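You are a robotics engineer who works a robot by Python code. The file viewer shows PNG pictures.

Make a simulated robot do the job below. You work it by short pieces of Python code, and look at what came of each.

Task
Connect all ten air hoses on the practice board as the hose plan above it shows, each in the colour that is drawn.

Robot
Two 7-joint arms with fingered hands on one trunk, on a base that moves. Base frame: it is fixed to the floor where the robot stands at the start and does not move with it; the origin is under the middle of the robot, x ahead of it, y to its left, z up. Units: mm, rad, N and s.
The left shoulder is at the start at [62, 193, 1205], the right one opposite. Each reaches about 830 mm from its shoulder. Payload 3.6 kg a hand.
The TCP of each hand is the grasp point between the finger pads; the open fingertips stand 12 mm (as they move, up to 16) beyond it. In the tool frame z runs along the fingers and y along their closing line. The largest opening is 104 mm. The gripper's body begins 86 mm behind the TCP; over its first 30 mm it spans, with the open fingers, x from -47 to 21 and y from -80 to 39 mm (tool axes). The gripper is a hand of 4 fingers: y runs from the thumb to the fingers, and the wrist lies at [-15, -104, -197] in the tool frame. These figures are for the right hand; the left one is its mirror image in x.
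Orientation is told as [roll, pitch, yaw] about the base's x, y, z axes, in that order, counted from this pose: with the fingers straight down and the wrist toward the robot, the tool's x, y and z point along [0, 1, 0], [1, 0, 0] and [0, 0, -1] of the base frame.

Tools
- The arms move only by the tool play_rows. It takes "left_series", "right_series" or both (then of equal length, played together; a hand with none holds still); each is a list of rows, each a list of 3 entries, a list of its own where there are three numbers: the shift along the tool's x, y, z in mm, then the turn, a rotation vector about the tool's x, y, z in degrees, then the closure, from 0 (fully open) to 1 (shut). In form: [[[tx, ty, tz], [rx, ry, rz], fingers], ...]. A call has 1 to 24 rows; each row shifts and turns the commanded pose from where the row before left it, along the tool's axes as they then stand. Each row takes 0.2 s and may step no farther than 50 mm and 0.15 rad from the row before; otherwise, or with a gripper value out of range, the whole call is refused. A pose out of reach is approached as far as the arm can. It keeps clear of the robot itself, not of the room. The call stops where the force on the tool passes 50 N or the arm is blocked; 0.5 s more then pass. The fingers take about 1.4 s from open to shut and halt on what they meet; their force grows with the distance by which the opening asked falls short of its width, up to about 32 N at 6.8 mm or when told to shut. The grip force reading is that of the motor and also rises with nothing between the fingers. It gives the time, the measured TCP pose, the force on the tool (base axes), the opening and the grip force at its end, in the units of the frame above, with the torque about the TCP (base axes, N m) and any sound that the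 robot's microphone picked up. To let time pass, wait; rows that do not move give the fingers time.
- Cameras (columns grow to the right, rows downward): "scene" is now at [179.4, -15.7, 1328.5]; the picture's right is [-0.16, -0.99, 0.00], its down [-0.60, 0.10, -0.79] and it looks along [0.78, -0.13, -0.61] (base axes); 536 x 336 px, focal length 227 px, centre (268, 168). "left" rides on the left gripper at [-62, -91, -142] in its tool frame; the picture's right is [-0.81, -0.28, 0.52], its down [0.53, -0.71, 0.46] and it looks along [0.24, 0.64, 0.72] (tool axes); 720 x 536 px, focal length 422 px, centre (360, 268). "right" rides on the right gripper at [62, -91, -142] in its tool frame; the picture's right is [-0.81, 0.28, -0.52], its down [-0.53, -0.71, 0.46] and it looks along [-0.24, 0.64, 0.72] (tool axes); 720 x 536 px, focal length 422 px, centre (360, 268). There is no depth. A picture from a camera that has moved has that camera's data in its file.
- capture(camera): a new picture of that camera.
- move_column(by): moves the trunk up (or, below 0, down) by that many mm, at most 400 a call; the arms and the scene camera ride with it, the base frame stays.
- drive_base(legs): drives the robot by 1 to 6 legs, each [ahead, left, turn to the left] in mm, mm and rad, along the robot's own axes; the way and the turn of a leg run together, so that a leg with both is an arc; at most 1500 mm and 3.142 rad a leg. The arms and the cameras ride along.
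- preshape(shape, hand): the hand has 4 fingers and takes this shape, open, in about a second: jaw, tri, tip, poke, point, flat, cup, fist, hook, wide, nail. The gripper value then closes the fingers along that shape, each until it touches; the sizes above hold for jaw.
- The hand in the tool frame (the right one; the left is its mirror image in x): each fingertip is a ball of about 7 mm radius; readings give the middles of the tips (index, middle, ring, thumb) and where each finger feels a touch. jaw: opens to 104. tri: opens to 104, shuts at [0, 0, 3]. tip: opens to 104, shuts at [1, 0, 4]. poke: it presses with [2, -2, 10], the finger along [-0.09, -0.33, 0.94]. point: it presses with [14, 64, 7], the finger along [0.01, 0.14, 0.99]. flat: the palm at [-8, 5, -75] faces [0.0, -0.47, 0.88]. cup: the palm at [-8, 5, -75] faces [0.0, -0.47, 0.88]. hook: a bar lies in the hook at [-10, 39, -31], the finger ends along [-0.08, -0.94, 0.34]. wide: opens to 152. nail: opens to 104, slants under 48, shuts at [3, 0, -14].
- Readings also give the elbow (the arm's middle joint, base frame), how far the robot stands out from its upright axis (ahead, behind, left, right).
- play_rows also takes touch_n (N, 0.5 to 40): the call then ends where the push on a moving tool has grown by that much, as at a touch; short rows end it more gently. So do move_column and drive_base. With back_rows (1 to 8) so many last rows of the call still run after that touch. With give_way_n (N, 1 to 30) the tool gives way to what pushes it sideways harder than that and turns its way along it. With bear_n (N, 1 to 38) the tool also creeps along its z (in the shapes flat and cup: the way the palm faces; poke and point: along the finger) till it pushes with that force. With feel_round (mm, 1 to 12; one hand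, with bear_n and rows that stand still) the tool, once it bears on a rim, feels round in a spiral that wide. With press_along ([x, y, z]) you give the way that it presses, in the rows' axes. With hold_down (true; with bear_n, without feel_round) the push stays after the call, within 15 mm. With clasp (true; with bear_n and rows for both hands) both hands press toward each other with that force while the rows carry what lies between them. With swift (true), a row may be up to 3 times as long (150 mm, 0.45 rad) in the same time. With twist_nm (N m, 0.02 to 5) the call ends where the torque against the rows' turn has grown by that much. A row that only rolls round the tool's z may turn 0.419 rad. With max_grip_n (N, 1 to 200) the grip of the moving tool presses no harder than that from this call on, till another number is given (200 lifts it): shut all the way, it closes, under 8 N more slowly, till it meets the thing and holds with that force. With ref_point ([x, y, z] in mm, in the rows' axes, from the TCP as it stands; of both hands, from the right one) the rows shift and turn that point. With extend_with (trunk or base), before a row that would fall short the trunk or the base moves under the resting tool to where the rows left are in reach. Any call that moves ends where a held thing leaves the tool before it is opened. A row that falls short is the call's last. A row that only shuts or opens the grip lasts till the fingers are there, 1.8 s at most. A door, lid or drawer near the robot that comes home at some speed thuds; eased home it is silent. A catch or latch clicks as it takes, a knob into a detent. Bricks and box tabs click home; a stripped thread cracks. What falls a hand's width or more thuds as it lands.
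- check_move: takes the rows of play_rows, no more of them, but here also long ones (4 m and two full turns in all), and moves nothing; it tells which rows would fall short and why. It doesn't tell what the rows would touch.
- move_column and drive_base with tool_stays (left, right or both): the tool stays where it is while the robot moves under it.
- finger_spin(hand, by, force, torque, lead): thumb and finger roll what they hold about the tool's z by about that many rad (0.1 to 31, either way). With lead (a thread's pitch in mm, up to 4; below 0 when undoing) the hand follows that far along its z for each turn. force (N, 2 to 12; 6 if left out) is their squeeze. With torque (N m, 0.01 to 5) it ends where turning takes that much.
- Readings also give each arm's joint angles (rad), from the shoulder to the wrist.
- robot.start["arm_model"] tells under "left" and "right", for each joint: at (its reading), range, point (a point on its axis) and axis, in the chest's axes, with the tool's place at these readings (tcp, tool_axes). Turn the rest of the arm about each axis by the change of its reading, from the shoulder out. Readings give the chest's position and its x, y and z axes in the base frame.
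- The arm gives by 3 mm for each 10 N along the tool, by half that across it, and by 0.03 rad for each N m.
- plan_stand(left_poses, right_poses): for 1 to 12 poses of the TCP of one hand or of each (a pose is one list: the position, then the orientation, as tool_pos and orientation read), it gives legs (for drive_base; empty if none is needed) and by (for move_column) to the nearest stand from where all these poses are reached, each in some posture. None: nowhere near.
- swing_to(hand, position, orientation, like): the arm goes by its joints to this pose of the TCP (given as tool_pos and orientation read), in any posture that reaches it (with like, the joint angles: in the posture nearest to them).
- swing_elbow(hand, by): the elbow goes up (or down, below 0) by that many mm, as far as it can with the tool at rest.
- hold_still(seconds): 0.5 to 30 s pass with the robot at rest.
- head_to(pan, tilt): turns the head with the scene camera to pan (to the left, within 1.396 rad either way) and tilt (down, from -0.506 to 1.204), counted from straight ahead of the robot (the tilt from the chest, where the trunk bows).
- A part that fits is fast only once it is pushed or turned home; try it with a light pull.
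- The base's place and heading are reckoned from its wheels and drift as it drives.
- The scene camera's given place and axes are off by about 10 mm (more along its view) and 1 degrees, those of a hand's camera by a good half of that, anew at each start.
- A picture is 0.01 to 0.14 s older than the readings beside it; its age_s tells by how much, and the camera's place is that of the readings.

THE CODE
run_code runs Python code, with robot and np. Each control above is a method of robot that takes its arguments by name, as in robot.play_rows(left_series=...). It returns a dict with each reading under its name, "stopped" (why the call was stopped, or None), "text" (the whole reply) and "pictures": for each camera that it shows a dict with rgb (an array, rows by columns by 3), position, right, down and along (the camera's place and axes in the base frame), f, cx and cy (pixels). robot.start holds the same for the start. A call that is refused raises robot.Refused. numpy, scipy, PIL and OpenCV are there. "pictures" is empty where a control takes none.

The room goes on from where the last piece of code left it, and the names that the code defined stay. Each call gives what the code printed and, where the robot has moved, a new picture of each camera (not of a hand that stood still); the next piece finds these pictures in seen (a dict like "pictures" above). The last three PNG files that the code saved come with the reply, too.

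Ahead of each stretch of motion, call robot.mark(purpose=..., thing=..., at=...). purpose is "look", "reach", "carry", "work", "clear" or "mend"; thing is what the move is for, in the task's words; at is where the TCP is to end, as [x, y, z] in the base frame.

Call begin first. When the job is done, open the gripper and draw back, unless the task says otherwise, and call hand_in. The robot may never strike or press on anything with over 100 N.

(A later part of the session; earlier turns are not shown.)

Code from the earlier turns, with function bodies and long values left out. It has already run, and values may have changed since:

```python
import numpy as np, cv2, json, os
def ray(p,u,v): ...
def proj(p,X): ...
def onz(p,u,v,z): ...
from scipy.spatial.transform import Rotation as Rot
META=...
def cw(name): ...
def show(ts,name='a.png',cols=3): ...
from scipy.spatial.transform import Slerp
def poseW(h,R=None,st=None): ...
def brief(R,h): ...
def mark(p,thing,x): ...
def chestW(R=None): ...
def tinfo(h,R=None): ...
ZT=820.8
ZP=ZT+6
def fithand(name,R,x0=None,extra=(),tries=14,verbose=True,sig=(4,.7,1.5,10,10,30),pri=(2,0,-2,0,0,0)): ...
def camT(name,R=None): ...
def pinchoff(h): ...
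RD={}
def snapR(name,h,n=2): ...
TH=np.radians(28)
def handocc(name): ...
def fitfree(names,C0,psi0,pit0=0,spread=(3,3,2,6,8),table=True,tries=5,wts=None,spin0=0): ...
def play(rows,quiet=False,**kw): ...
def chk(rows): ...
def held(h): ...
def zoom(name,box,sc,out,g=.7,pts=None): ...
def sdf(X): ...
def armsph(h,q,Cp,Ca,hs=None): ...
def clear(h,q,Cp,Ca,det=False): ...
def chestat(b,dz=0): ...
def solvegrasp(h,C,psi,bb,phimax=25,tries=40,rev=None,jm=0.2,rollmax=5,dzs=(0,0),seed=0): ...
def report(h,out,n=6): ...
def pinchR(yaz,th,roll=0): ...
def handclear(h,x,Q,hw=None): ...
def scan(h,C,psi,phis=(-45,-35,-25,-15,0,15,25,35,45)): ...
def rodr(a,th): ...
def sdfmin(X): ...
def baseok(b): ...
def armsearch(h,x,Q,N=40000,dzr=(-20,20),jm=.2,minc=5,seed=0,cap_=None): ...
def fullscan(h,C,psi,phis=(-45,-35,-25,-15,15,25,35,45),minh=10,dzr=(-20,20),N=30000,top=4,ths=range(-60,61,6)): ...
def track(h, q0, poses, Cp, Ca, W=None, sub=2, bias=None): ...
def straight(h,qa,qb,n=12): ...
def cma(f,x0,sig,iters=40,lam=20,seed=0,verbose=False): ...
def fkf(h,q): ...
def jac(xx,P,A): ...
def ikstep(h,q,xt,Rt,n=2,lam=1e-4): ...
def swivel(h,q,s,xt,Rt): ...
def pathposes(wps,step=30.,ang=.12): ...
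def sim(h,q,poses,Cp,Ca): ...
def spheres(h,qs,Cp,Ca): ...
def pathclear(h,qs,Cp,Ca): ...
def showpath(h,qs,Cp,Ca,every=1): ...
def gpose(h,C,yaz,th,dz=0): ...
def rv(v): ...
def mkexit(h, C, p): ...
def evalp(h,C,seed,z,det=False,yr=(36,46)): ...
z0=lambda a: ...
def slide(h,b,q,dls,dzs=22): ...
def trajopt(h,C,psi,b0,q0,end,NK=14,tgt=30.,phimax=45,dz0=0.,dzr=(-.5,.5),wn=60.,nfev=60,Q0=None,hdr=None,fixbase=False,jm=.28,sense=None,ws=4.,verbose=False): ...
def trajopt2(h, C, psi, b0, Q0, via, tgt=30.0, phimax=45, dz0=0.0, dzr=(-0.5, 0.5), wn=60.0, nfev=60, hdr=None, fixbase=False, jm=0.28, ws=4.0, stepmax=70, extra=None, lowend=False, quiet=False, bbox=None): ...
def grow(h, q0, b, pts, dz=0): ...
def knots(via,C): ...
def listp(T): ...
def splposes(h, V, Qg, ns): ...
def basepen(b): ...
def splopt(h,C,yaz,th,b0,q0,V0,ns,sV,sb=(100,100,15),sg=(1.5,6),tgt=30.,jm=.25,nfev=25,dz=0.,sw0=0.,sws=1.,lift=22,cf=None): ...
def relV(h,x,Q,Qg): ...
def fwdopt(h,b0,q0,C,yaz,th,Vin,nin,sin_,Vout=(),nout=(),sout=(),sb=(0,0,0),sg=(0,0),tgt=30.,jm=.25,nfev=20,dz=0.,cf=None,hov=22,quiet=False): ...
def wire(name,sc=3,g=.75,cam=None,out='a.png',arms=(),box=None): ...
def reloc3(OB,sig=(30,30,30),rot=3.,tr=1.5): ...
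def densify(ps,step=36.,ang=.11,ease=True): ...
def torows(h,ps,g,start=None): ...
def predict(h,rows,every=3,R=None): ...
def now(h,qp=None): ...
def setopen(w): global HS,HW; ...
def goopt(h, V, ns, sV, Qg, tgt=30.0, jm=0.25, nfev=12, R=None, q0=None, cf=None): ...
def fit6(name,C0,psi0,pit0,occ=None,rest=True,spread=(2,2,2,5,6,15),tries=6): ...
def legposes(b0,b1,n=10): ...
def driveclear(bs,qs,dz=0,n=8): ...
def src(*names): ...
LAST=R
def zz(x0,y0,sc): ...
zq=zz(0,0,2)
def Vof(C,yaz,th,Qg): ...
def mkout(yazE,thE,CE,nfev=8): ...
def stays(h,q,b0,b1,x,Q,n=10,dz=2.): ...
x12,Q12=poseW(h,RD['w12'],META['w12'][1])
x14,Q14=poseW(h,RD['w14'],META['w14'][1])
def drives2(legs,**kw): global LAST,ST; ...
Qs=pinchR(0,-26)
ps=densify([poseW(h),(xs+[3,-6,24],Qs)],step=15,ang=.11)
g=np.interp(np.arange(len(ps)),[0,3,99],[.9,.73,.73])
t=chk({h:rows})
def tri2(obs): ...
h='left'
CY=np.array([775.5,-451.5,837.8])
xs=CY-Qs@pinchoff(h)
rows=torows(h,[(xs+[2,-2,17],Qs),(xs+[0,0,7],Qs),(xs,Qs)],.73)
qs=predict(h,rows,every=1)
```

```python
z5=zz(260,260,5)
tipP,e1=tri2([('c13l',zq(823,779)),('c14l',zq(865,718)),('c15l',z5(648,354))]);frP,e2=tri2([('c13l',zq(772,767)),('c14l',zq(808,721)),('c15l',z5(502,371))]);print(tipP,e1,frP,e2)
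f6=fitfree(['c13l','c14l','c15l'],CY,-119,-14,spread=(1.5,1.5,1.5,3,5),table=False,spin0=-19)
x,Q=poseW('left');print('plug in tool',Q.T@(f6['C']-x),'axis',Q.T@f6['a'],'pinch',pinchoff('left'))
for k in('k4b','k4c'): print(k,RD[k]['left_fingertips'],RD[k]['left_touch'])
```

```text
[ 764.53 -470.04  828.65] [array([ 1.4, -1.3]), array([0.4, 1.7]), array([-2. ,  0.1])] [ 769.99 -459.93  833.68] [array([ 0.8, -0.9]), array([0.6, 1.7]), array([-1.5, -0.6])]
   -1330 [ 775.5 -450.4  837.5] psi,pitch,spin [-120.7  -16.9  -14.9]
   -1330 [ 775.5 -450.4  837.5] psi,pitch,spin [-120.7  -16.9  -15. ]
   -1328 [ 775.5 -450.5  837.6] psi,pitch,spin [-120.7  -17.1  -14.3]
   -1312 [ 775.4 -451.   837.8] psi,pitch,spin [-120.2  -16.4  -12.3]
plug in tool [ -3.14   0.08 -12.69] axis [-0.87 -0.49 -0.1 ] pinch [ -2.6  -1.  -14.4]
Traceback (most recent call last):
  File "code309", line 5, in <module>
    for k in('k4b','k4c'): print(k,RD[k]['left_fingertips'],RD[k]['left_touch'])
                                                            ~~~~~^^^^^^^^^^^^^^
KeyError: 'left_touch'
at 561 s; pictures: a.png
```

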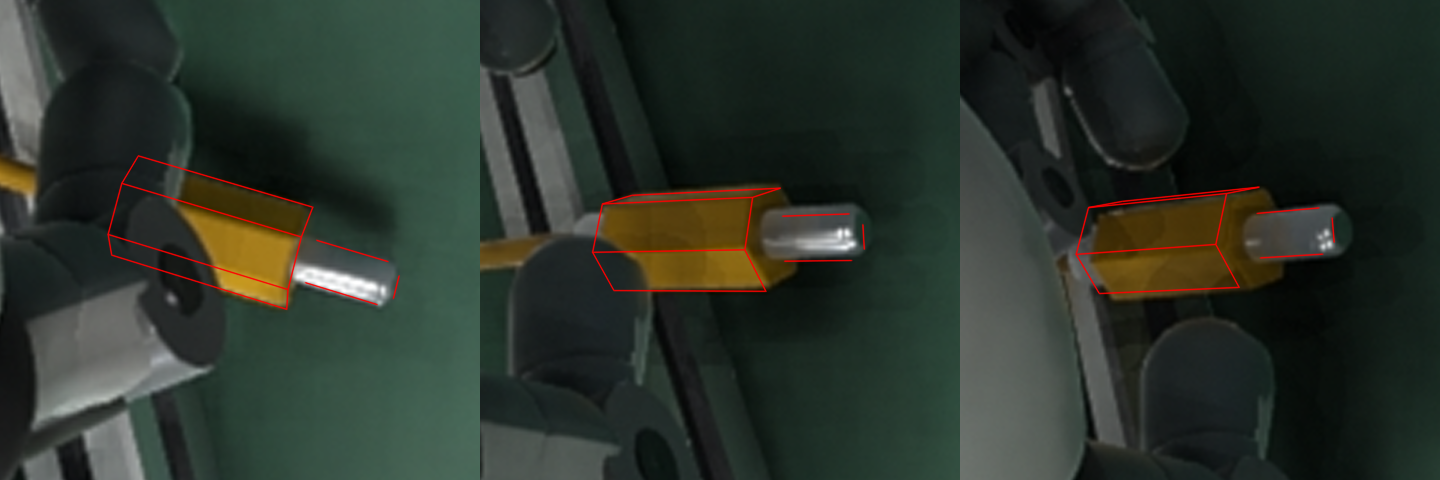

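```python
for k,C0,psi in[('c4l',np.array([802.9,-187.4,ZP]),-93),('c8l',np.array([797.1,-192.4,ZP]),-71),('c9l',np.array([797.1,-192.4,ZP]),-71)]:
    f=fit6(k,C0,psi,0,occ=handocc(k),rest=False,spread=(1.5,1.5,2,2,3,5),tries=3)
f=fit6('c15l',f6['C'],-120,-16,occ=handocc('c15l'),rest=False,spread=(1.5,1.5,2,2,3,10),tries=4);print('mono in tool',Q.T@(f['C']-x));show([f['img']],'a.png',1)
print(RD['k4b']['left_fingertips'],RD['k4c']['left_fingertips'],RD['k4c'].get('left_touch'))
f=fit6('k4b',poseW('left',RD['k4b'],META['k4b'][1])[0]+poseW('left',RD['k4b'],META['k4b'][1])[1]@pinchoff('left'),-80,-5,occ=handocc('k4b'),rest=False,spread=(2,2,2,6,8,15),tries=3)
xk,Qk=poseW('left',RD['k4b'],META['k4b'][1]);print('K2 mono in tool',Qk.T@(f['C']-xk));zoom('k4b',(260,260,460,440),4,'b.png',g=.5)
```

```text
c4l -430 C [ 803.6 -189.8  828.5] psi -94.1 pitch -2.6 spin 0 low 1.3
c4l -426 C [ 802.7 -185.8  826.6] psi -94.4 pitch -3.4 spin 0 low -0.8
c4l -425 C [ 803.2 -188.   827.7] psi -93.6 pitch -2.0 spin 0 low 0.6
c8l -454 C [ 796.5 -189.5  826.1] psi -71.0 pitch -0.8 spin 3 low -1.0
c8l -452 C [ 796.7 -190.3  826.3] psi -71.0 pitch -0.5 spin 3 low -0.7
c8l -440 C [ 797.2 -193.   826.9] psi -70.9 pitch -0.6 spin 3 low -0.1
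c9l -404 C [ 795.3 -190.7  828.4] psi -64.8 pitch -10.0 spin -3 low -0.5
c9l -401 C [ 795.5 -190.3  828.4] psi -66.5 pitch -10.7 spin 2 low -0.6
c9l -367 C [ 797.  -192.5  827.2] psi -70.7 pitch -3.9 spin 1 low -0.4
c15l -515 C [ 772.5 -453.6  838.6] psi -118.5 pitch -18.8 spin -15 low 7.1
c15l -510 C [ 771.4 -455.   839.3] psi -120.6 pitch -8.9 spin -16 low 10.1
c15l -495 C [ 773.5 -452.4  837.3] psi -117.4 pitch -23.0 spin -12 low 4.3
mono in tool [ -5.53  -2.89 -15.  ]
[[-1.3, 19.6, -13.2], [8.6, -3.6, -47.4], [24.9, -6.7, -56.0], [-2.2, -21.8, -14.6]] [[-4.0, 8.3, -13.3], [8.6, -2.5, -53.8], [24.9, -6.4, -62.0], [-3.3, -14.5, -15.0]] [[-4.0, 3.6, -14.3], None, None, [-3.1, -8.2, -13.7]]
k4b -423 C [ 785.1 -485.   832.1] psi -71.0 pitch -24.3 spin 8 low -1.5
k4b -395 C [ 788.4 -481.3  827.3] psi -72.7 pitch -22.7 spin 8 low -5.6
k4b -272 C [ 787.4 -481.   828.1] psi -82.5 pitch -7.1 spin 5 low -0.4
K2 mono in tool [ -8.95  -1.25 -16.07]
at 561 s; pictures: a.png, b.png
```

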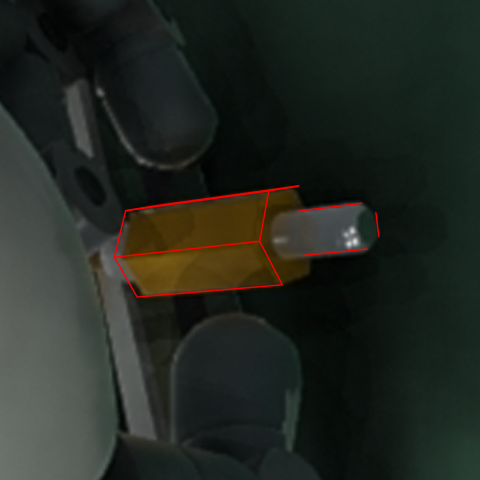

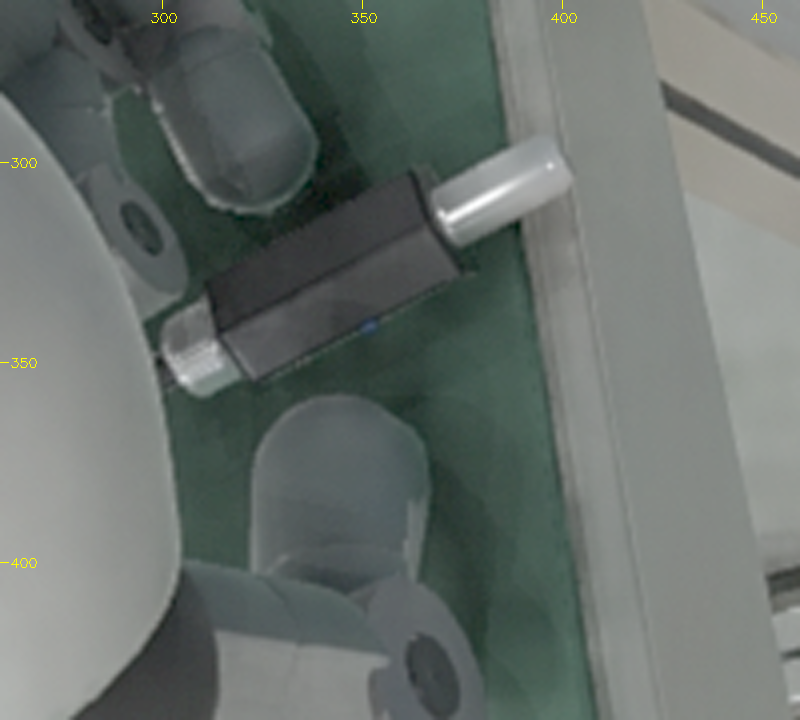

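```python
h='left'
R=play({h:[[[0,0,1.0],[0,0,0],.78]]+[[[0,0,0],[0,0,0],1.0]]*4},max_grip_n=6);tinfo(h);snapR('c16l','left');zoom('c16l',(260,260,460,440),5,'a.png',g=.6)
```

```text
left t 563.0 tcp [ 776.  -443.1  826.5] yaw/pitch [-90.1 -54.1] F [-0.1 -0.9  0.2] w 6.8 gf 6.1 stop None
    left_touch: [[-1.8, 3.3, -9.8], -, -, [-4.8, -8.0, -11.3]]
    left joints allow a turn about the tool's z of: [1.222, -2.967]
    stops so far: 1, the hardest at 57 N
  tips W [ 785.1 -452.2  836.4] [ 762.2 -451.3  839.2] tool [-3.8, 9.1, -12.9] [-1.8, -13.8, -15.0] M [0.02 0.01 0.01]
at 563 s; pictures: scene, left, a.png
```

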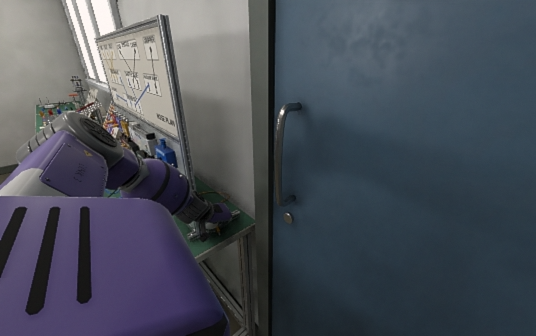

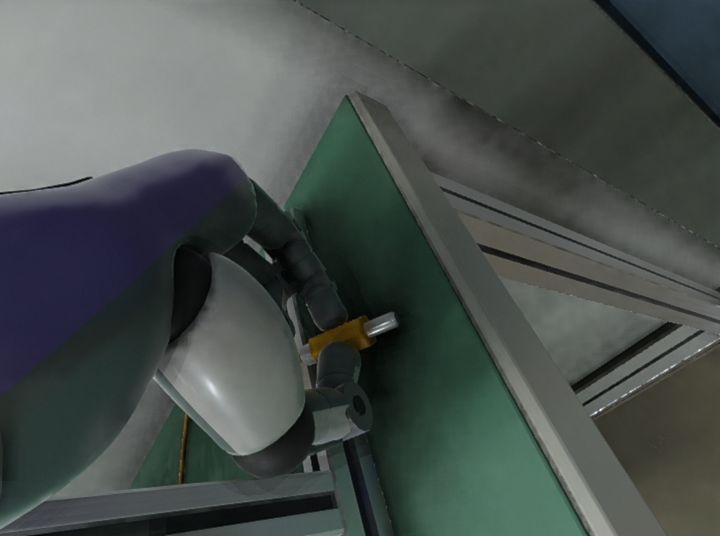

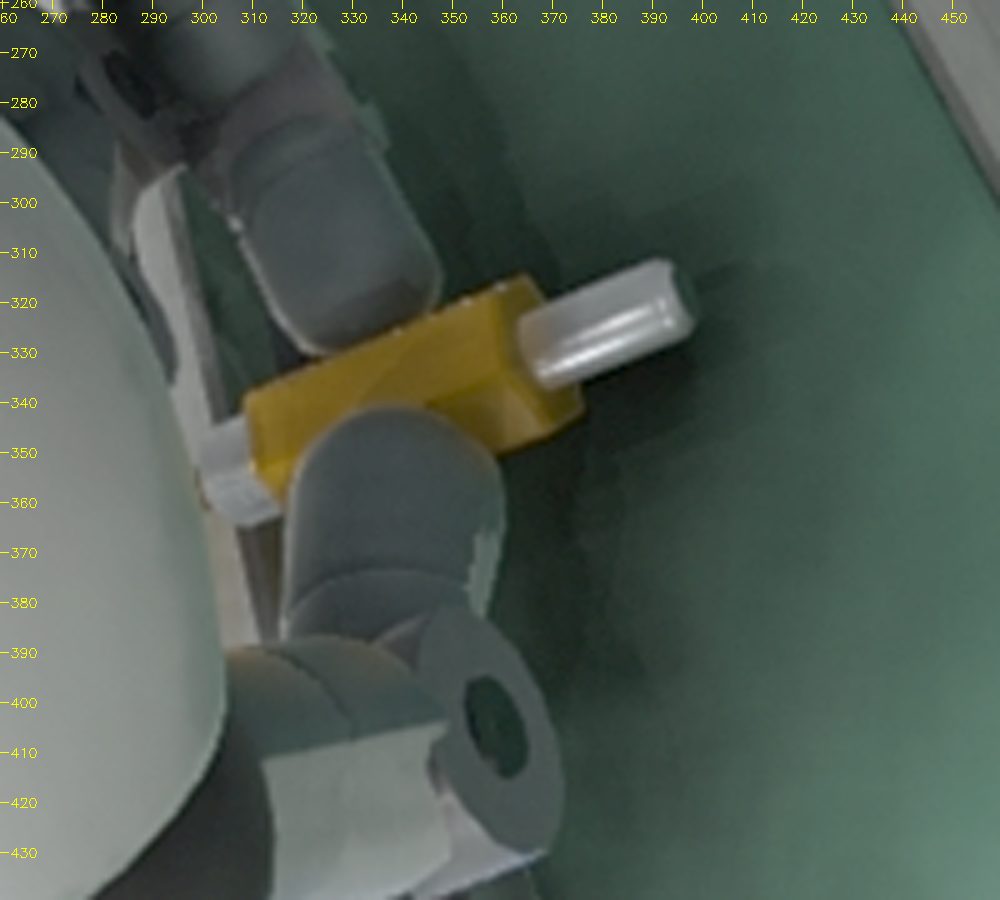

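```python
o1=fithand('c16l',RD['c16l'],pri=(2,0,-2,-10,0,0),sig=(4,.6,2.5,10,10,30),tries=8)
o2=fithand('k4l',RD['k4l'],pri=(4,0,-1,0,-10,0),sig=(4,.6,2.5,10,15,30),tries=8)
o3=fithand('c0l',RD['c0l'],pri=(4,0,-1,0,0,0),sig=(4,.6,2.5,10,15,30),tries=8)
o4=fithand('y3l',RD['y3l'],pri=(6,0,-3,0,4,0),sig=(4,.6,2.5,10,10,30),tries=6)
show([o['img'] for o in(o1,o2,o3,o4)],'a.png',2);print(np.degrees(TH))
```

```text
c16l -680.3 along,left,up,yaw,pitch,spin [ 2.6 -0.  -3.7 -5.8 21.9  6.1]
   c16l -677.6 along,left,up,yaw,pitch,spin [ 2.6  0.3 -4.2 -5.7 21.8  6.4]
   c16l -649.5 along,left,up,yaw,pitch,spin [ 1.6 -0.2 -3.8  7.7  2.   4.1]
   k4l -413.4 along,left,up,yaw,pitch,spin [ 2.6  0.2  0.3 17.2  3.5  7.6]
   k4l -287.9 along,left,up,yaw,pitch,spin [  1.3   0.4   3.    8.8 -13.1  -8. ]
   k4l -279.4 along,left,up,yaw,pitch,spin [ 2.   0.5  1.8  7.8 -6.  -8.1]
   c0l -534.0 along,left,up,yaw,pitch,spin [ 3.3  0.5  0.5 -1.  29.5 19. ]
   c0l -533.3 along,left,up,yaw,pitch,spin [ 3.4  0.4  0.5 -0.9 29.6 18.8]
   c0l -455.9 along,left,up,yaw,pitch,spin [ 2.1  0.1  0.3 16.6  5.1 11.3]
   y3l -707.9 along,left,up,yaw,pitch,spin [ 6.7 -0.2 -3.3 -6.   5.3  4.3]
   y3l -707.7 along,left,up,yaw,pitch,spin [ 6.6 -0.4 -3.1 -5.7  5.   4.2]
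   y3l -707.3 along,left,up,yaw,pitch,spin [ 6.7 -0.1 -3.6 -5.3  4.4  4.4]
28.0
at 563 s; pictures: a.png
```

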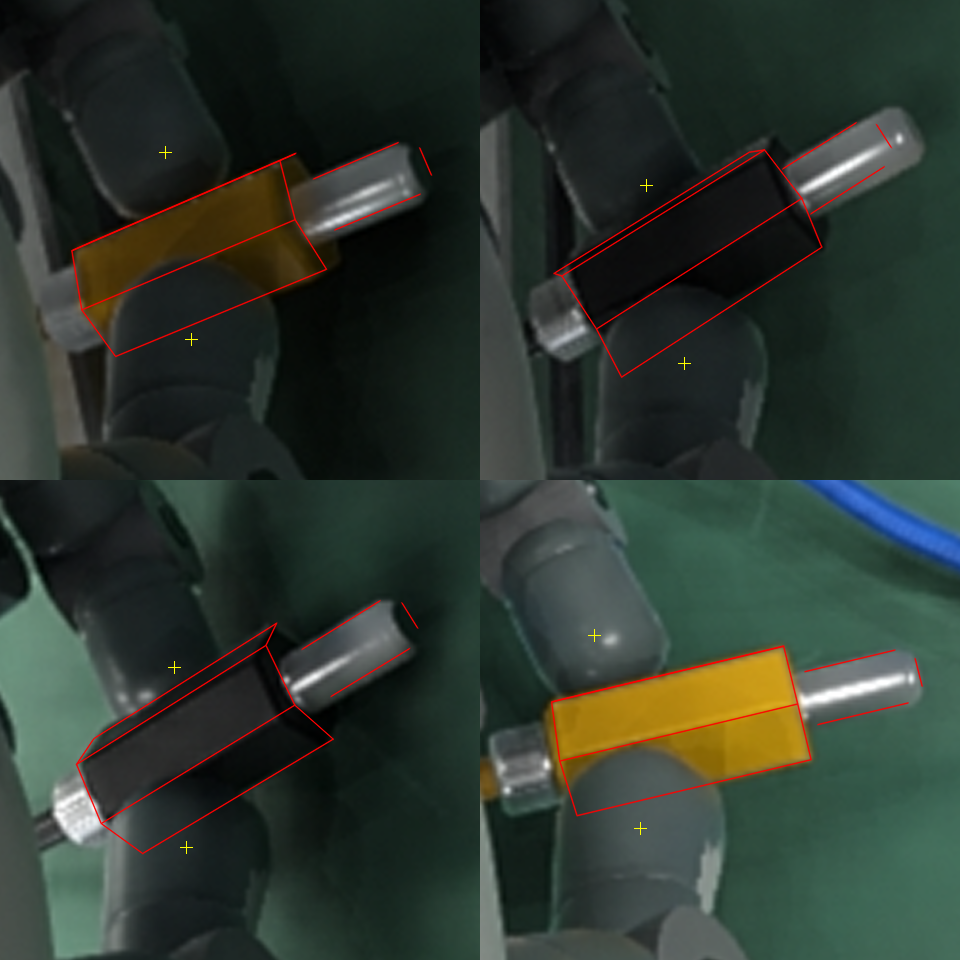

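```python
h='left';mark('mend','yellow hose plug (deeper pinch before the lift)',poseW(h)[0]+[0,2,-3])
R=play({h:[[[0,0,0],[0,0,0],.8],[[0.7,0,1.8],[0,0,0],.8],[[0.7,0,1.9],[0,0,0],.8]]+[[[0,0,0],[0,0,0],1.0]]*4},max_grip_n=6);tinfo(h);snapR('c17l','left')
o1=fithand('c17l',RD['c17l'],pri=(2,0,-1,-5,22,0),sig=(4,.6,2.5,10,10,30),tries=6);show([o1['img']],'a.png',1)
```

```text
left t 566.6 tcp [ 777.1 -439.   822.9] yaw/pitch [-90.1 -54.1] F [ 0.2 -0.3 -0.4] w 7.1 gf 3.3 stop None
    left_touch: [[-2.2, 6.4, -15.9], -, -, [-2.9, -8.1, -17.3]]
    left joints allow a turn about the tool's z of: [1.222, -2.793]
    stops so far: 1, the hardest at 57 N
  tips W [ 786.5 -447.1  834.8] [ 763.4 -448.7  834.9] tool [-2.1, 9.4, -14.3] [-3.4, -13.7, -15.0] M [0.02 0.01 0.  ]
   c17l -550.1 along,left,up,yaw,pitch,spin [ 0.2  0.2  4.5  1.6 25.   7.5]
   c17l -549.0 along,left,up,yaw,pitch,spin [-0.7 -0.1  4.6  5.5 19.8  6.3]
   c17l -523.7 along,left,up,yaw,pitch,spin [ 2.3  0.4  4.1 -6.7 36.6 -1.5]
at 567 s; pictures: scene, a.png
```

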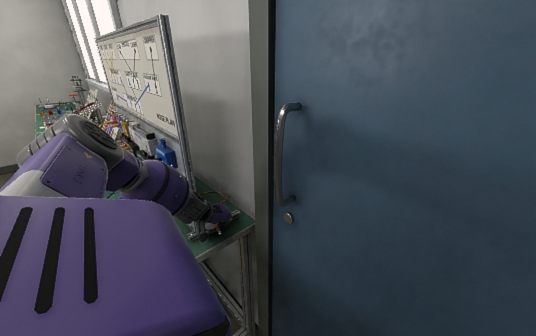

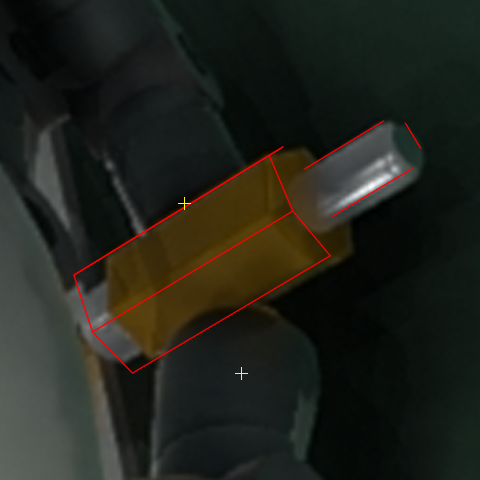

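```python
h='left';setopen(12);x,Q=poseW(h);Qg=Q.copy();v0=relV(h,x,Q,Qg);cf=chestW();q0=np.array(LAST['left_joint angles']);print(v0,q0)
def Vfrom(P,Qx): return np.r_[P,np.degrees(Rot.from_matrix(Qx@Qg.T).as_rotvec())]
Vv=np.array([[780,-460,900,0,0,0],Vfrom([775,-490,1100],Slerp([0,1],Rot.from_matrix([Qg,Q12]))(.6).as_matrix()),Vfrom([746,-505,1270],Q12),Vfrom([581,-480,1345],Q14)]);print(Vv.round(0))
sv=[[2,2,0,3,3,3],[10,10,0,10,10,10],[10,10,0,12,12,12],[10,10,0,15,15,15]]
TA=goopt(h,Vv,[2,4,4,4],sv,Qg,nfev=10);print(TA['V'].round(0));showpath(h,TA['qs'],*cf,2)
qsw,e=swivel(h,q0,-1.5,cf[1].T@(x-cf[0]),cf[1].T@Q);showpath(h,[q0,qsw],*cf)
TB=goopt(h,Vv,[2,4,4,4],sv,Qg,nfev=10,q0=qsw);print(TB['V'].round(0));showpath(h,TB['qs'],*cf,2)
```

```text
[ 776.09 -447.64  834.69    0.      0.      0.  ] [ 0.02  1.71 -0.53  1.42  0.08 -0.21  1.43]
[[ 780. -460.  900.    0.    0.    0.]
 [ 775. -490. 1100.    6.    4.    6.]
 [ 746. -505. 1270.   10.    6.    9.]
 [ 581. -480. 1345.   17.   18.   31.]]
cost 1889 min clear 10.4 rail 10.3 qE [ 0.46  2.52 -1.16  0.73  0.06  1.8   2.01] margin 0.02
[[ 776. -449.  835.    0.   -0.    0.]
 [ 781. -460.  900.    0.    0.    0.]
 [ 779. -483. 1100.  -11.    0.   -8.]
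 [ 746. -500. 1270.  -18.    4.  -18.]
 [ 583. -474. 1345.  -30.   20.    0.]]
0 tcp [ 777. -440.  823.] elb [ 494. -584. 1224.] q [ 0.02  1.71 -0.53  1.42  0.08 -0.22  1.43] tip_j/footR 10 ttip/footR 10 tip_j/board 10 tb 8.8
2 tcp [ 781. -452.  888.] elb [ 506. -599. 1293.] q [ 0.15  1.94 -0.71  1.58  0.11 -0.21  1.58] tip_j/board 22 tmid/board 29 tmcp/board 34 tb 73.8
4 tcp [ 781. -464.  984.] elb [ 491. -629. 1368.] q [ 0.32  2.19 -0.86  1.65  0.16  0.04  1.66] tip_j/board 31 palm2/board 35 tmid/board 37 tb 170.0
6 tcp [ 781. -477. 1087.] elb [ 473. -661. 1416.] q [ 0.4   2.38 -0.9   1.56  0.19  0.44  1.71] palm2/board 27 flange/board 28 link6/board 31 tb 273.4
8 tcp [ 772. -489. 1181.] elb [ 462. -684. 1441.] q [ 0.44  2.49 -0.89  1.39  0.19  0.82  1.76] flange/board 24 palm2/board 26 link6/board 27 tb 368.5
10 tcp [ 749. -496. 1256.] elb [ 462. -694. 1450.] q [ 0.44  2.53 -0.88  1.16  0.18  1.17  1.81] flange/board 22 palm2/board 22 link6/board 27 tb 444.5
12 tcp [ 687. -490. 1303.] elb [ 459. -698. 1453.] q [ 0.44  2.55 -0.97  0.96  0.15  1.48  1.91] back2/board 24 palm/board 27 rtip/board 31 tb 491.0
14 tcp [ 579. -472. 1331.] elb [ 451. -688. 1447.] q [ 0.46  2.52 -1.16  0.73  0.06  1.8   2.01] back2/board 66 rkn/board 67 rpip/board 67 tb 512.3
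0 tcp [ 777. -440.  823.] elb [ 494. -584. 1224.] q [ 0.02  1.71 -0.53  1.42  0.08 -0.22  1.43] tip_j/footR 10 ttip/footR 10 tip_j/board 10 tb 8.8
1 tcp [ 777. -439.  823.] elb [ 470. -579. 1203.] q [ 0.99  1.63 -1.35  1.41  0.48 -0.25  0.88] tip_j/footR 9 tip_j/board 9 ttip/footR 9 tb 8.4
cost 605 min clear 9.5 rail 9.3 qE [ 1.25  2.29 -0.36  1.85  1.21 -1.78  0.23] margin 0.23
[[ 776. -448.  835.    0.    0.    0.]
 [ 781. -462.  900.    1.   -1.    4.]
 [ 782. -483. 1100.   15.   -6.   21.]
 [ 744. -503. 1270.   27.    0.   14.]
 [ 591. -481. 1345.   19.    6.   41.]]
0 tcp [ 777. -439.  823.] elb [ 470. -579. 1203.] q [ 0.99  1.63 -1.35  1.41  0.48 -0.25  0.88] tip_j/footR 9 tip_j/board 9 ttip/footR 9 tb 8.3
2 tcp [ 781. -453.  888.] elb [ 449. -578. 1239.] q [ 1.02  1.76 -1.25  1.62  0.62 -0.44  0.8 ] tip_j/board 27 tmid/board 35 ttip/board 38 tb 72.8
4 tcp [ 781. -463.  986.] elb [ 426. -582. 1272.] q [ 1.09  1.88 -1.1   1.84  0.66 -0.81  0.83] tip_j/board 45 ttip/board 49 rtip/board 49 tb 166.4
6 tcp [ 781. -472. 1091.] elb [ 418. -585. 1285.] q [ 1.13  1.92 -0.85  1.95  0.71 -1.18  0.74] back1/frame 43 ikn/frame 48 ipip/frame 58 tb 267.3
8 tcp [ 769. -483. 1187.] elb [ 409. -591. 1303.] q [ 1.13  1.97 -0.59  1.98  0.83 -1.35  0.46] ikn/frame 51 back1/frame 53 ipip/frame 55 tb 363.3
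10 tcp [ 742. -490. 1263.] elb [ 393. -601. 1327.] q [ 1.12  2.05 -0.39  1.96  0.99 -1.44  0.2 ] itip/board 65 ttip/board 68 idip/board 75 tb 441.0
12 tcp [ 682. -485. 1310.] elb [ 366. -615. 1350.] q [ 1.15  2.16 -0.31  1.92  1.12 -1.58  0.16] rpip/board 43 mpip/board 52 idip/board 53 tb 489.0
14 tcp [ 584. -471. 1337.] elb [ 326. -634. 1363.] q [ 1.25  2.29 -0.36  1.85  1.21 -1.78  0.23] ipip/board 76 mpip/board 78 ikn/board 78 tb 517.4
at 567 s; pictures: none, as the robot has not moved
```

```python
h='left';mark('carry','yellow hose round the post to the front of the bench',np.array([590,-480,1340.]))
ps=densify([poseW(h)]+TB['ps'][1:3],step=16);rows=torows(h,ps,1.0);qs=predict(h,rows,every=2)
R=play({h:rows},max_grip_n=9);tinfo(h);now(h,qs[-1])
if held(h) and not R['stopped']:
    Cp,Ca=chestW();zt=(Cp+Ca@fkf(h,TB['qs'][2])[2][3])[2];zn=(Cp+Ca@fkf(h,np.array(LAST['left_joint angles']))[2][3])[2];print(zt,zn)
    R=robot.swing_elbow(hand=h,by=float(zt-zn));LAST=R;brief(R,h);now(h,TB['qs'][2])
snapR('c18l','left');zoom('c18l',(100,240,500,536),3,'a.png',g=.6)
```

```text
0 tcp [ 778. -441.  829.] elb [ 496. -584. 1230.] q [ 0.04  1.73 -0.56  1.44  0.08 -0.23  1.46] ttip/footR 11 itip/footR 11 tip_j/board 11 tb 14.6
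2 tcp [ 780. -447.  855.] elb [ 501. -589. 1259.] q [ 0.1   1.83 -0.65  1.53  0.1  -0.27  1.53] tip_j/board 19 tmid/board 26 itip/footR 28 tb 40.2
4 tcp [ 781. -452.  882.] elb [ 505. -596. 1285.] q [ 0.14  1.92 -0.69  1.61  0.14 -0.32  1.58] tip_j/board 26 tmid/board 33 ttip/board 37 tb 66.1
5 tcp [ 781. -453.  888.] elb [ 506. -598. 1292.] q [ 0.15  1.94 -0.7   1.63  0.15 -0.32  1.59] tip_j/board 27 tmid/board 35 ttip/board 38 tb 72.7
  least clearance 11.7 rail 11.5 bench 99.0 joint margin 0.63 err 1.7
left t 568.3 tcp [ 780.4 -452.6  888.4] yaw/pitch [-83.8 -55.1] F [ 0.  -0.6  0.2] w 5.9 gf 3.7 stop None
    left_touch: [[-1.0, 4.6, -16.3], -, -, [-3.2, -8.1, -17.3]]
    left joints allow a turn about the tool's z of: [1.92, -3.316]
    stops so far: 1, the hardest at 57 N
  tips W [ 789.7 -461.8  898. ] [ 767.3 -463.6  899.9] tool [-4.5, 8.7, -12.9] [-3.4, -13.7, -15.0] M [ 0.01  0.02 -0.02]
0 tcp [ 780. -453.  888.] elb [ 507. -600. 1293.] q [ 0.13  1.95 -0.7   1.62  0.13 -0.32  1.62] tip_j/board 27 tmid/board 35 ttip/board 37 tb 72.4
  joints - predicted [-0.01  0.01  0.   -0.   -0.02  0.01  0.04] elbow off 2.6
1238.5573169173147 1293.3159712038594
left t 570.1 tcp [ 780.6 -453.1  888.4] yaw/pitch [-84. -55.] F [-0.4 -0.   0.4] w 5.8 gf 4.0 stop None
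    left_touch: [[-2.2, 5.3, -16.3], -, -, [-2.6, -6.6, -17.7]]
    stops so far: 1, the hardest at 57 N
0 tcp [ 779. -452.  888.] elb [ 451. -577. 1244.] q [ 0.93  1.76 -1.2   1.61  0.59 -0.43  0.85] tip_j/board 25 tmid/board 33 ttip/board 36 tb 72.4
  joints - predicted [-0.09 -0.    0.06 -0.01 -0.03  0.01  0.05] elbow off 4.5
at 570 s; pictures: scene, left, a.png
```

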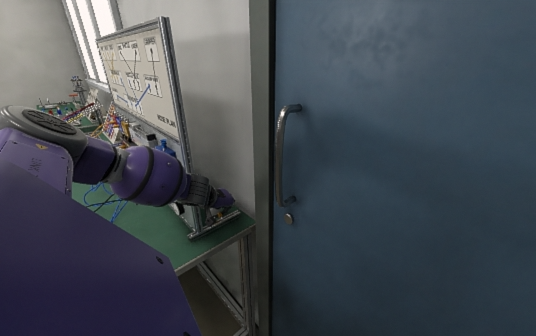

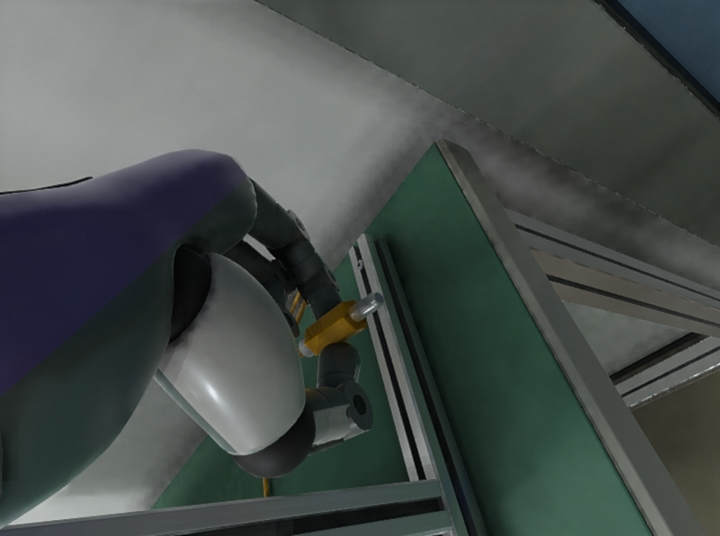

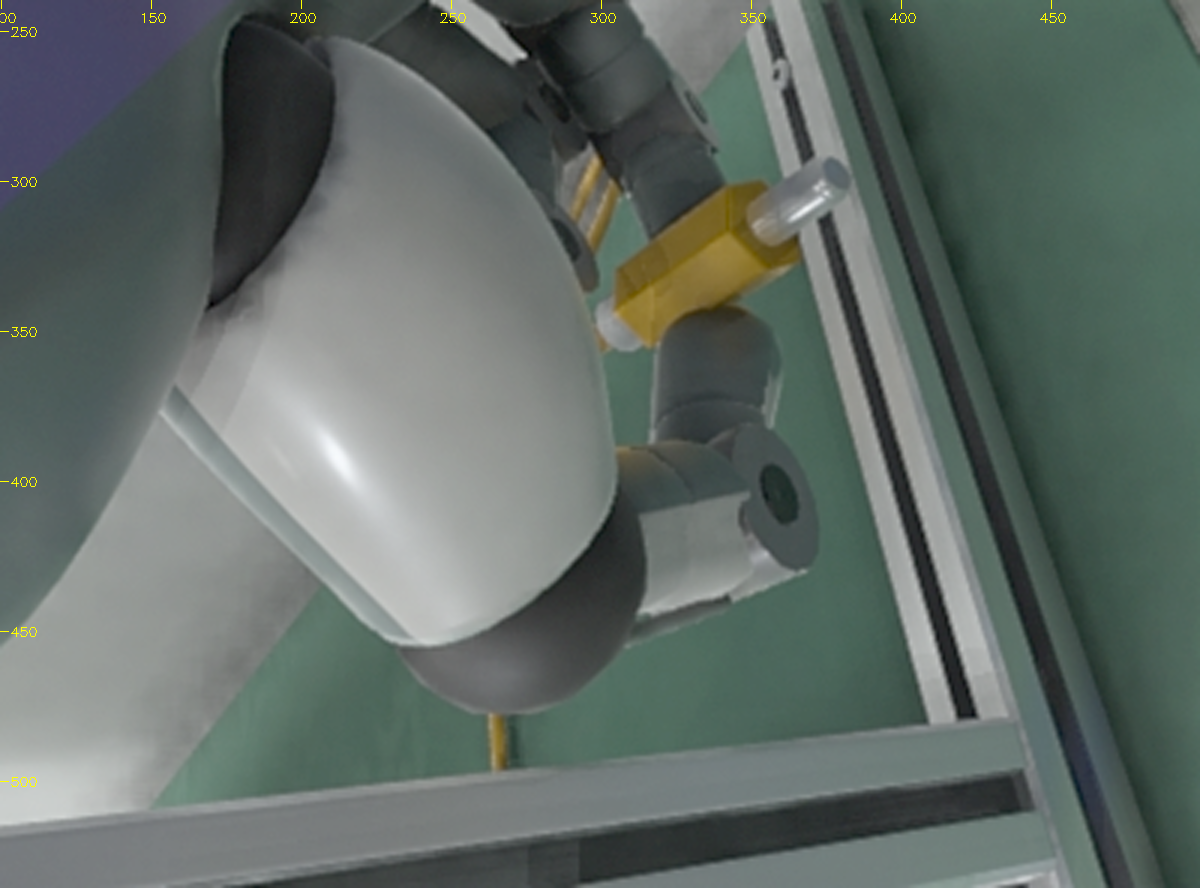

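```python
h='left';ps=densify([poseW(h)]+TB['ps'][3:11],step=26,ang=.08);rows=torows(h,ps,1.0);qs=predict(h,rows,every=4);t=chk({h:rows})
if 'every row' in t:
    R=play({h:rows});tinfo(h);now(h,qs[-1]);snapR('c19l','left');snapR('c19s','scene');zoom('c19s',(120,20,300,260),5,'a.png',g=.7)
```

```text
0 tcp [ 781. -455.  901.] elb [ 449. -579. 1250.] q [ 0.94  1.78 -1.18  1.65  0.59 -0.48  0.85] tip_j/board 29 tmid/board 37 ttip/board 39 tb 85.0
4 tcp [ 781. -464. 1003.] elb [ 428. -584. 1284.] q [ 1.01  1.9  -1.01  1.87  0.65 -0.86  0.87] tip_j/board 48 back1/frame 49 ttip/board 51 tb 182.5
8 tcp [ 780. -473. 1104.] elb [ 420. -589. 1302.] q [ 1.03  1.95 -0.76  1.96  0.73 -1.17  0.75] back1/frame 43 ikn/frame 47 ipip/frame 56 tb 280.4
12 tcp [ 765. -485. 1204.] elb [ 404. -600. 1333.] q [ 1.02  2.05 -0.52  1.98  0.89 -1.3   0.47] ikn/frame 54 back1/frame 56 ipip/frame 57 tb 380.3
15 tcp [ 742. -490. 1263.] elb [ 386. -613. 1357.] q [ 1.03  2.14 -0.4   1.97  1.03 -1.34  0.28] itip/board 65 ttip/board 68 idip/board 75 tb 440.9
  least clearance 30.0 rail 70.5 bench 99.0 joint margin 0.42 err 1.1
check: every row is in reach
left fingertips at the last pose, as now bent (base frame): [[660.0, -559.0, 1269.0], [638.0, -579.0, 1303.0], [636.0, -573.0, 1321.0], [639.0, -552.0, 1270.0]]
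  left ends at [ 742. -490. 1263.] max n tcp 782 cam 740 min z 901
left t 573.9 tcp [ 739.8 -491.4 1263.5] yaw/pitch [-61.1 -80.3] F [-0.2 -0.2 -0.5] w 0.2 gf 6.3 stop None
    left_touch: [-, [3.2, 1.9, -34.2], -, -]
    left joints allow a turn about the tool's z of: [3.142, -2.618]
    stops so far: 1, the hardest at 57 N
  tips W [ 745.6 -503.9 1268.7] [ 734.9 -507.  1270.2] tool [-4.2, 2.9, -13.8] [-2.9, -8.1, -15.4] M [-0.    0.02  0.02]
0 tcp [ 739. -491. 1265.] elb [ 384. -610. 1351.] q [ 1.06  2.13 -0.39  1.97  1.04 -1.37  0.26] itip/board 64 ttip/board 68 idip/board 73 tb 442.8
  joints - predicted [ 0.03 -0.01  0.01  0.    0.   -0.03 -0.02] elbow off 5.8
at 575 s; pictures: scene, left, a.png
```

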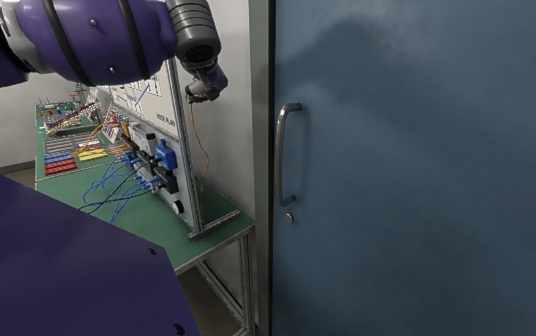

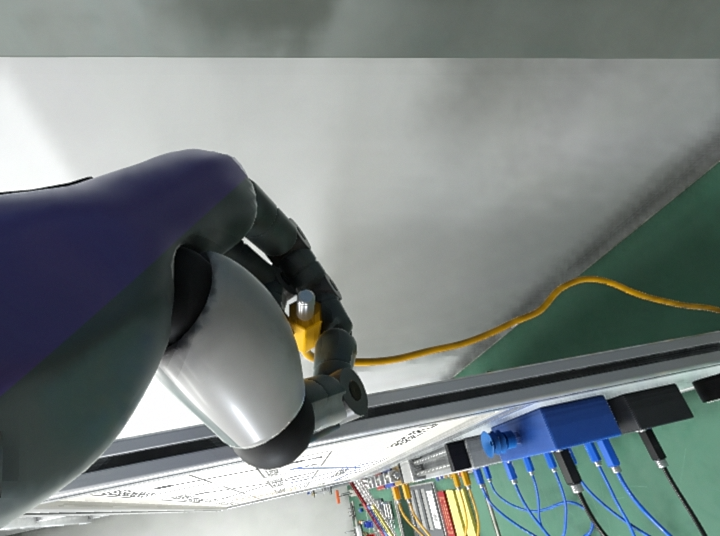

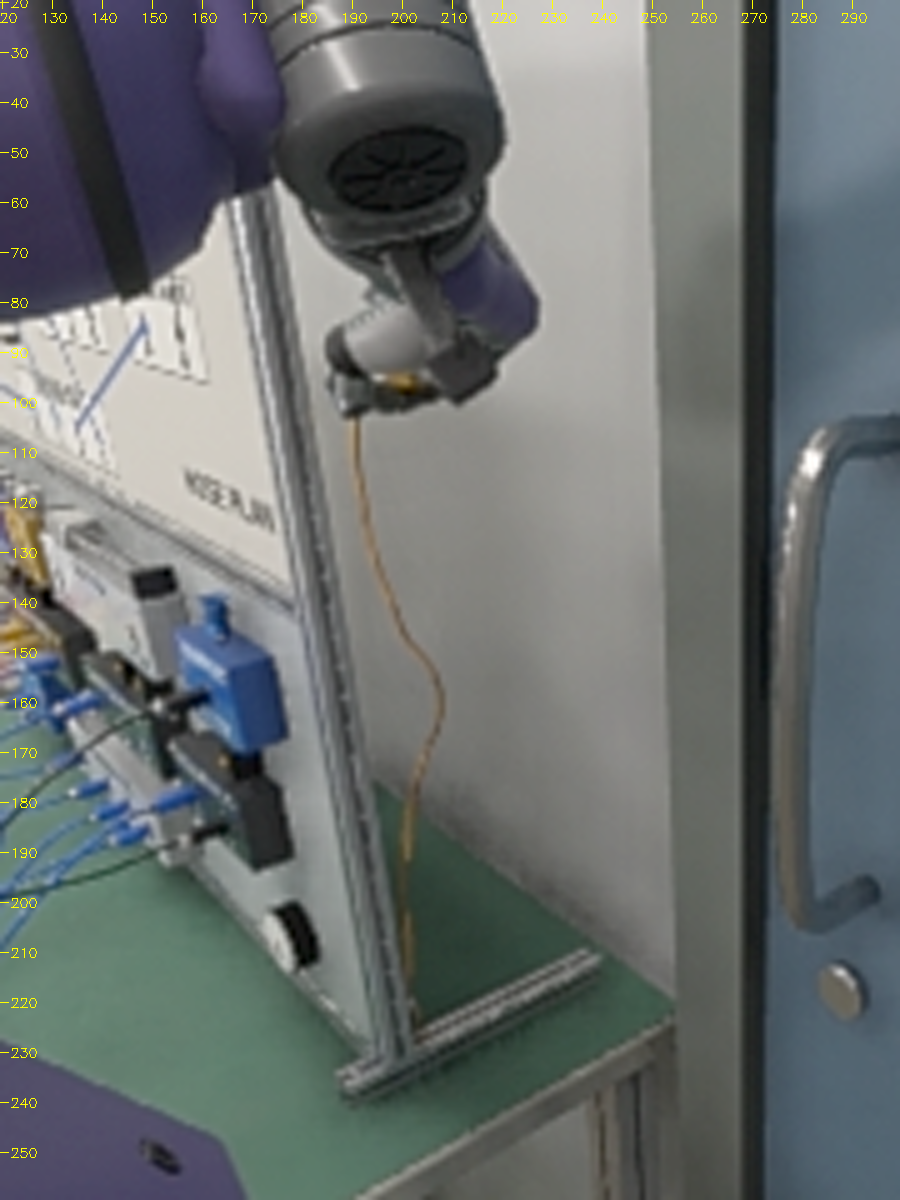

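```python
h='left';x,Q=poseW(h);print(Q.round(2),LAST['left_fingertips'],LAST['left_touch'])
zoom('c19l',(260,260,400,400),7,'b.png',g=.8)
cT=camT('c19l',RD['c19l']);print(cT['position'])
for nm,uv in[('tip',(306,296)),('front',(306,316)),('rear',(306,345)),('hose',(311,357)),('hose2',(358,361))]:
    o,d=ray(cT,*uv);print(nm,[ (o+d*t).round(0).tolist() for t in(135,150,165,180,195)])
cS=cw('c19s');z5=zz(120,20,5);cL=cw('c19l')
print('plug by both',tri2([('c19s',z5(400,381)),('c19l',np.array([306.,328]))]))
print('bulge',tri2([('c19s',z5(441,692)),('c19l',np.array([590.,280]))]))
print('tail tip',[onz(cS,*z5(419,1022),z).round(0) for z in(825,840,860)])
```

```text
[[-0.18  0.97 -0.16]
 [ 0.58  0.24  0.78]
 [ 0.79  0.04 -0.61]] [[-4.2, 2.9, -13.8], [8.0, -2.0, -58.2], [24.6, -4.0, -65.2], [-2.9, -8.1, -15.4]] [None, [3.2, 1.9, -34.2], None, None]
[ -66.57  -93.94 -143.89]
tip [[-15.0, -10.0, -52.0], [-10.0, -0.0, -41.0], [-4.0, 9.0, -31.0], [2.0, 18.0, -21.0], [7.0, 28.0, -11.0]]
front [[-12.0, -14.0, -49.0], [-6.0, -6.0, -39.0], [-0.0, 3.0, -28.0], [6.0, 12.0, -18.0], [12.0, 21.0, -7.0]]
rear [[-8.0, -22.0, -46.0], [-2.0, -14.0, -35.0], [5.0, -6.0, -24.0], [11.0, 2.0, -13.0], [18.0, 10.0, -2.0]]
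hose [[-8.0, -25.0, -44.0], [-1.0, -17.0, -33.0], [6.0, -10.0, -22.0], [12.0, -2.0, -11.0], [19.0, 6.0, 1.0]]
hose2 [[-19.0, -30.0, -35.0], [-13.0, -23.0, -23.0], [-8.0, -15.0, -11.0], [-3.0, -8.0, 1.0], [3.0, -1.0, 13.0]]
plug by both (array([ 750.62, -492.25, 1278.22]), [array([ 0.2, -0.4]), array([2.1, 0.8])])
bulge (array([ 769.38, -457.69, 1101.5 ]), [array([0.3, 0. ]), array([-0.1,  1.2])])
tail tip [array([ 759., -381.,  825.]), array([ 751., -399.,  840.]), array([ 741., -423.,  860.])]
at 575 s; pictures: b.png
```

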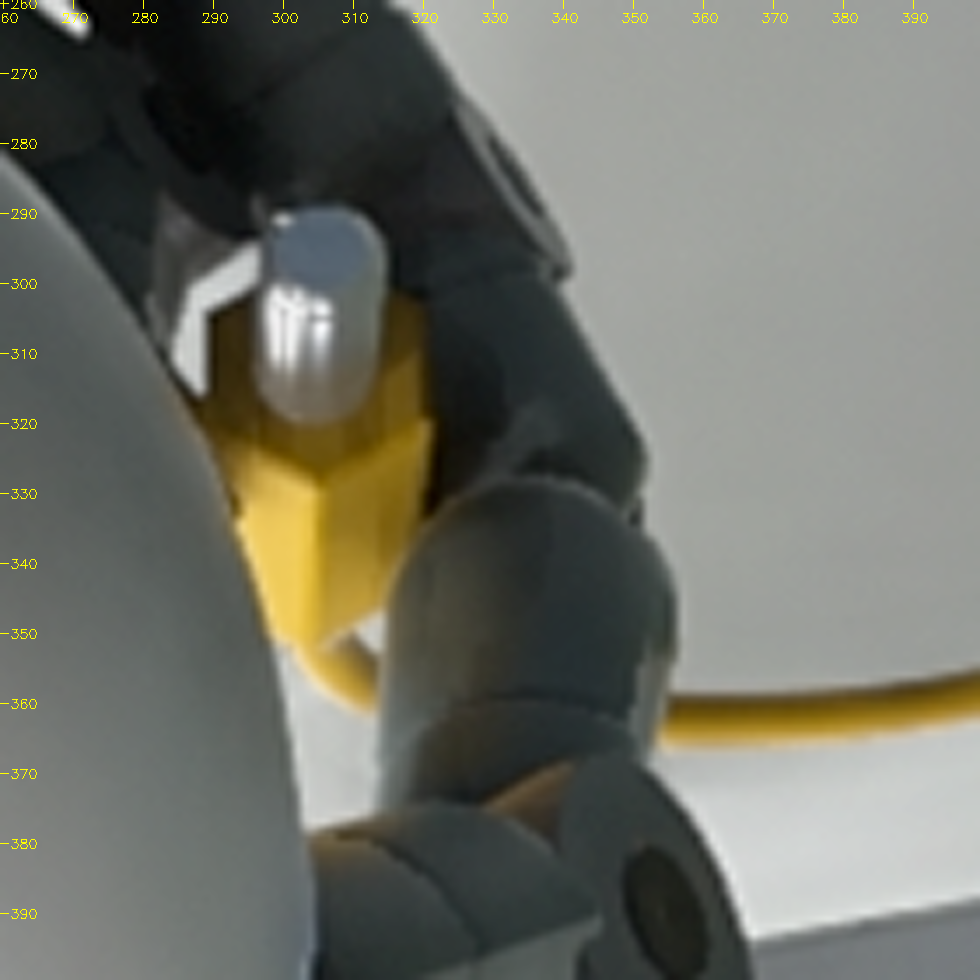

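```python
h='left';x,Q=poseW(h);Q1=Rot.from_rotvec(-Q[:,1]*np.radians(-4)).as_matrix()@Q
aP=np.array([-.6,-.1,-.8]);print('plug dir now',(Q@aP).round(2),'after',(Q1@aP).round(2))
ps=densify([(x,Q),(x+[8,2,85],Q1)],step=12);rows=torows(h,ps,1.0);qs=predict(h,rows,every=4);t=chk({h:rows})
if 'every row' in t and (Q1@aP)[2]<(Q@aP)[2]:
    R=play({h:rows});tinfo(h);now(h,qs[-1]);snapR('c20l','left');snapR('c20s','scene');zoom('c20s',(120,20,300,260),5,'a.png',g=.7)
```

```text
plug dir now [ 0.14 -1.    0.  ] after [ 0.14 -0.99 -0.06]
0 tcp [ 740. -491. 1269.] elb [ 386. -612. 1351.] q [ 1.04  2.13 -0.37  1.96  1.04 -1.37  0.25] itip/board 65 ttip/board 69 idip/board 75 tb 446.4
4 tcp [ 744. -490. 1311.] elb [ 395. -620. 1367.] q [ 0.95  2.16 -0.23  1.86  1.09 -1.4   0.16] itip/board 66 ttip/board 68 ikn/frame 72 tb 488.3
8 tcp [ 748. -489. 1349.] elb [ 402. -630. 1384.] q [ 0.86  2.2  -0.12  1.77  1.14 -1.4   0.09] itip/board 67 ttip/board 68 ikn/frame 68 tb 524.9
  least clearance 66.0 rail 432.3 bench 99.0 joint margin 0.36 err 0.4
check: every row is in reach
left fingertips at the last pose, as now bent (base frame): [[662.0, -561.0, 1353.0], [645.0, -588.0, 1388.0], [643.0, -584.0, 1406.0], [651.0, -558.0, 1355.0]]
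  left ends at [ 748. -489. 1348.] max n tcp 748 cam 702 min z 1269
left t 580.9 tcp [ 750.1 -490.1 1348.3] yaw/pitch [-46.9 -84.1] F [0.1 0.3 0.1] w 0.2 gf 6.8 stop None
    left_touch: [-, [3.3, 1.8, -33.8], -, -]
    left joints allow a turn about the tool's z of: [1.92, -2.094]
    stops so far: 1, the hardest at 57 N
  tips W [ 756.  -503.  1352.5] [ 745.4 -506.2 1353.9] tool [-4.2, 2.9, -13.8] [-2.9, -8.1, -15.4] M [-0.04 -0.01 -0.02]
0 tcp [ 748. -490. 1349.] elb [ 403. -629. 1385.] q [ 0.86  2.2  -0.11  1.78  1.13 -1.4   0.1 ] itip/board 67 ikn/frame 68 ttip/board 68 tb 525.3
  joints - predicted [-0.01 -0.01  0.    0.   -0.01 -0.    0.01] elbow off 2.0
at 582 s; pictures: scene, left, a.png
```

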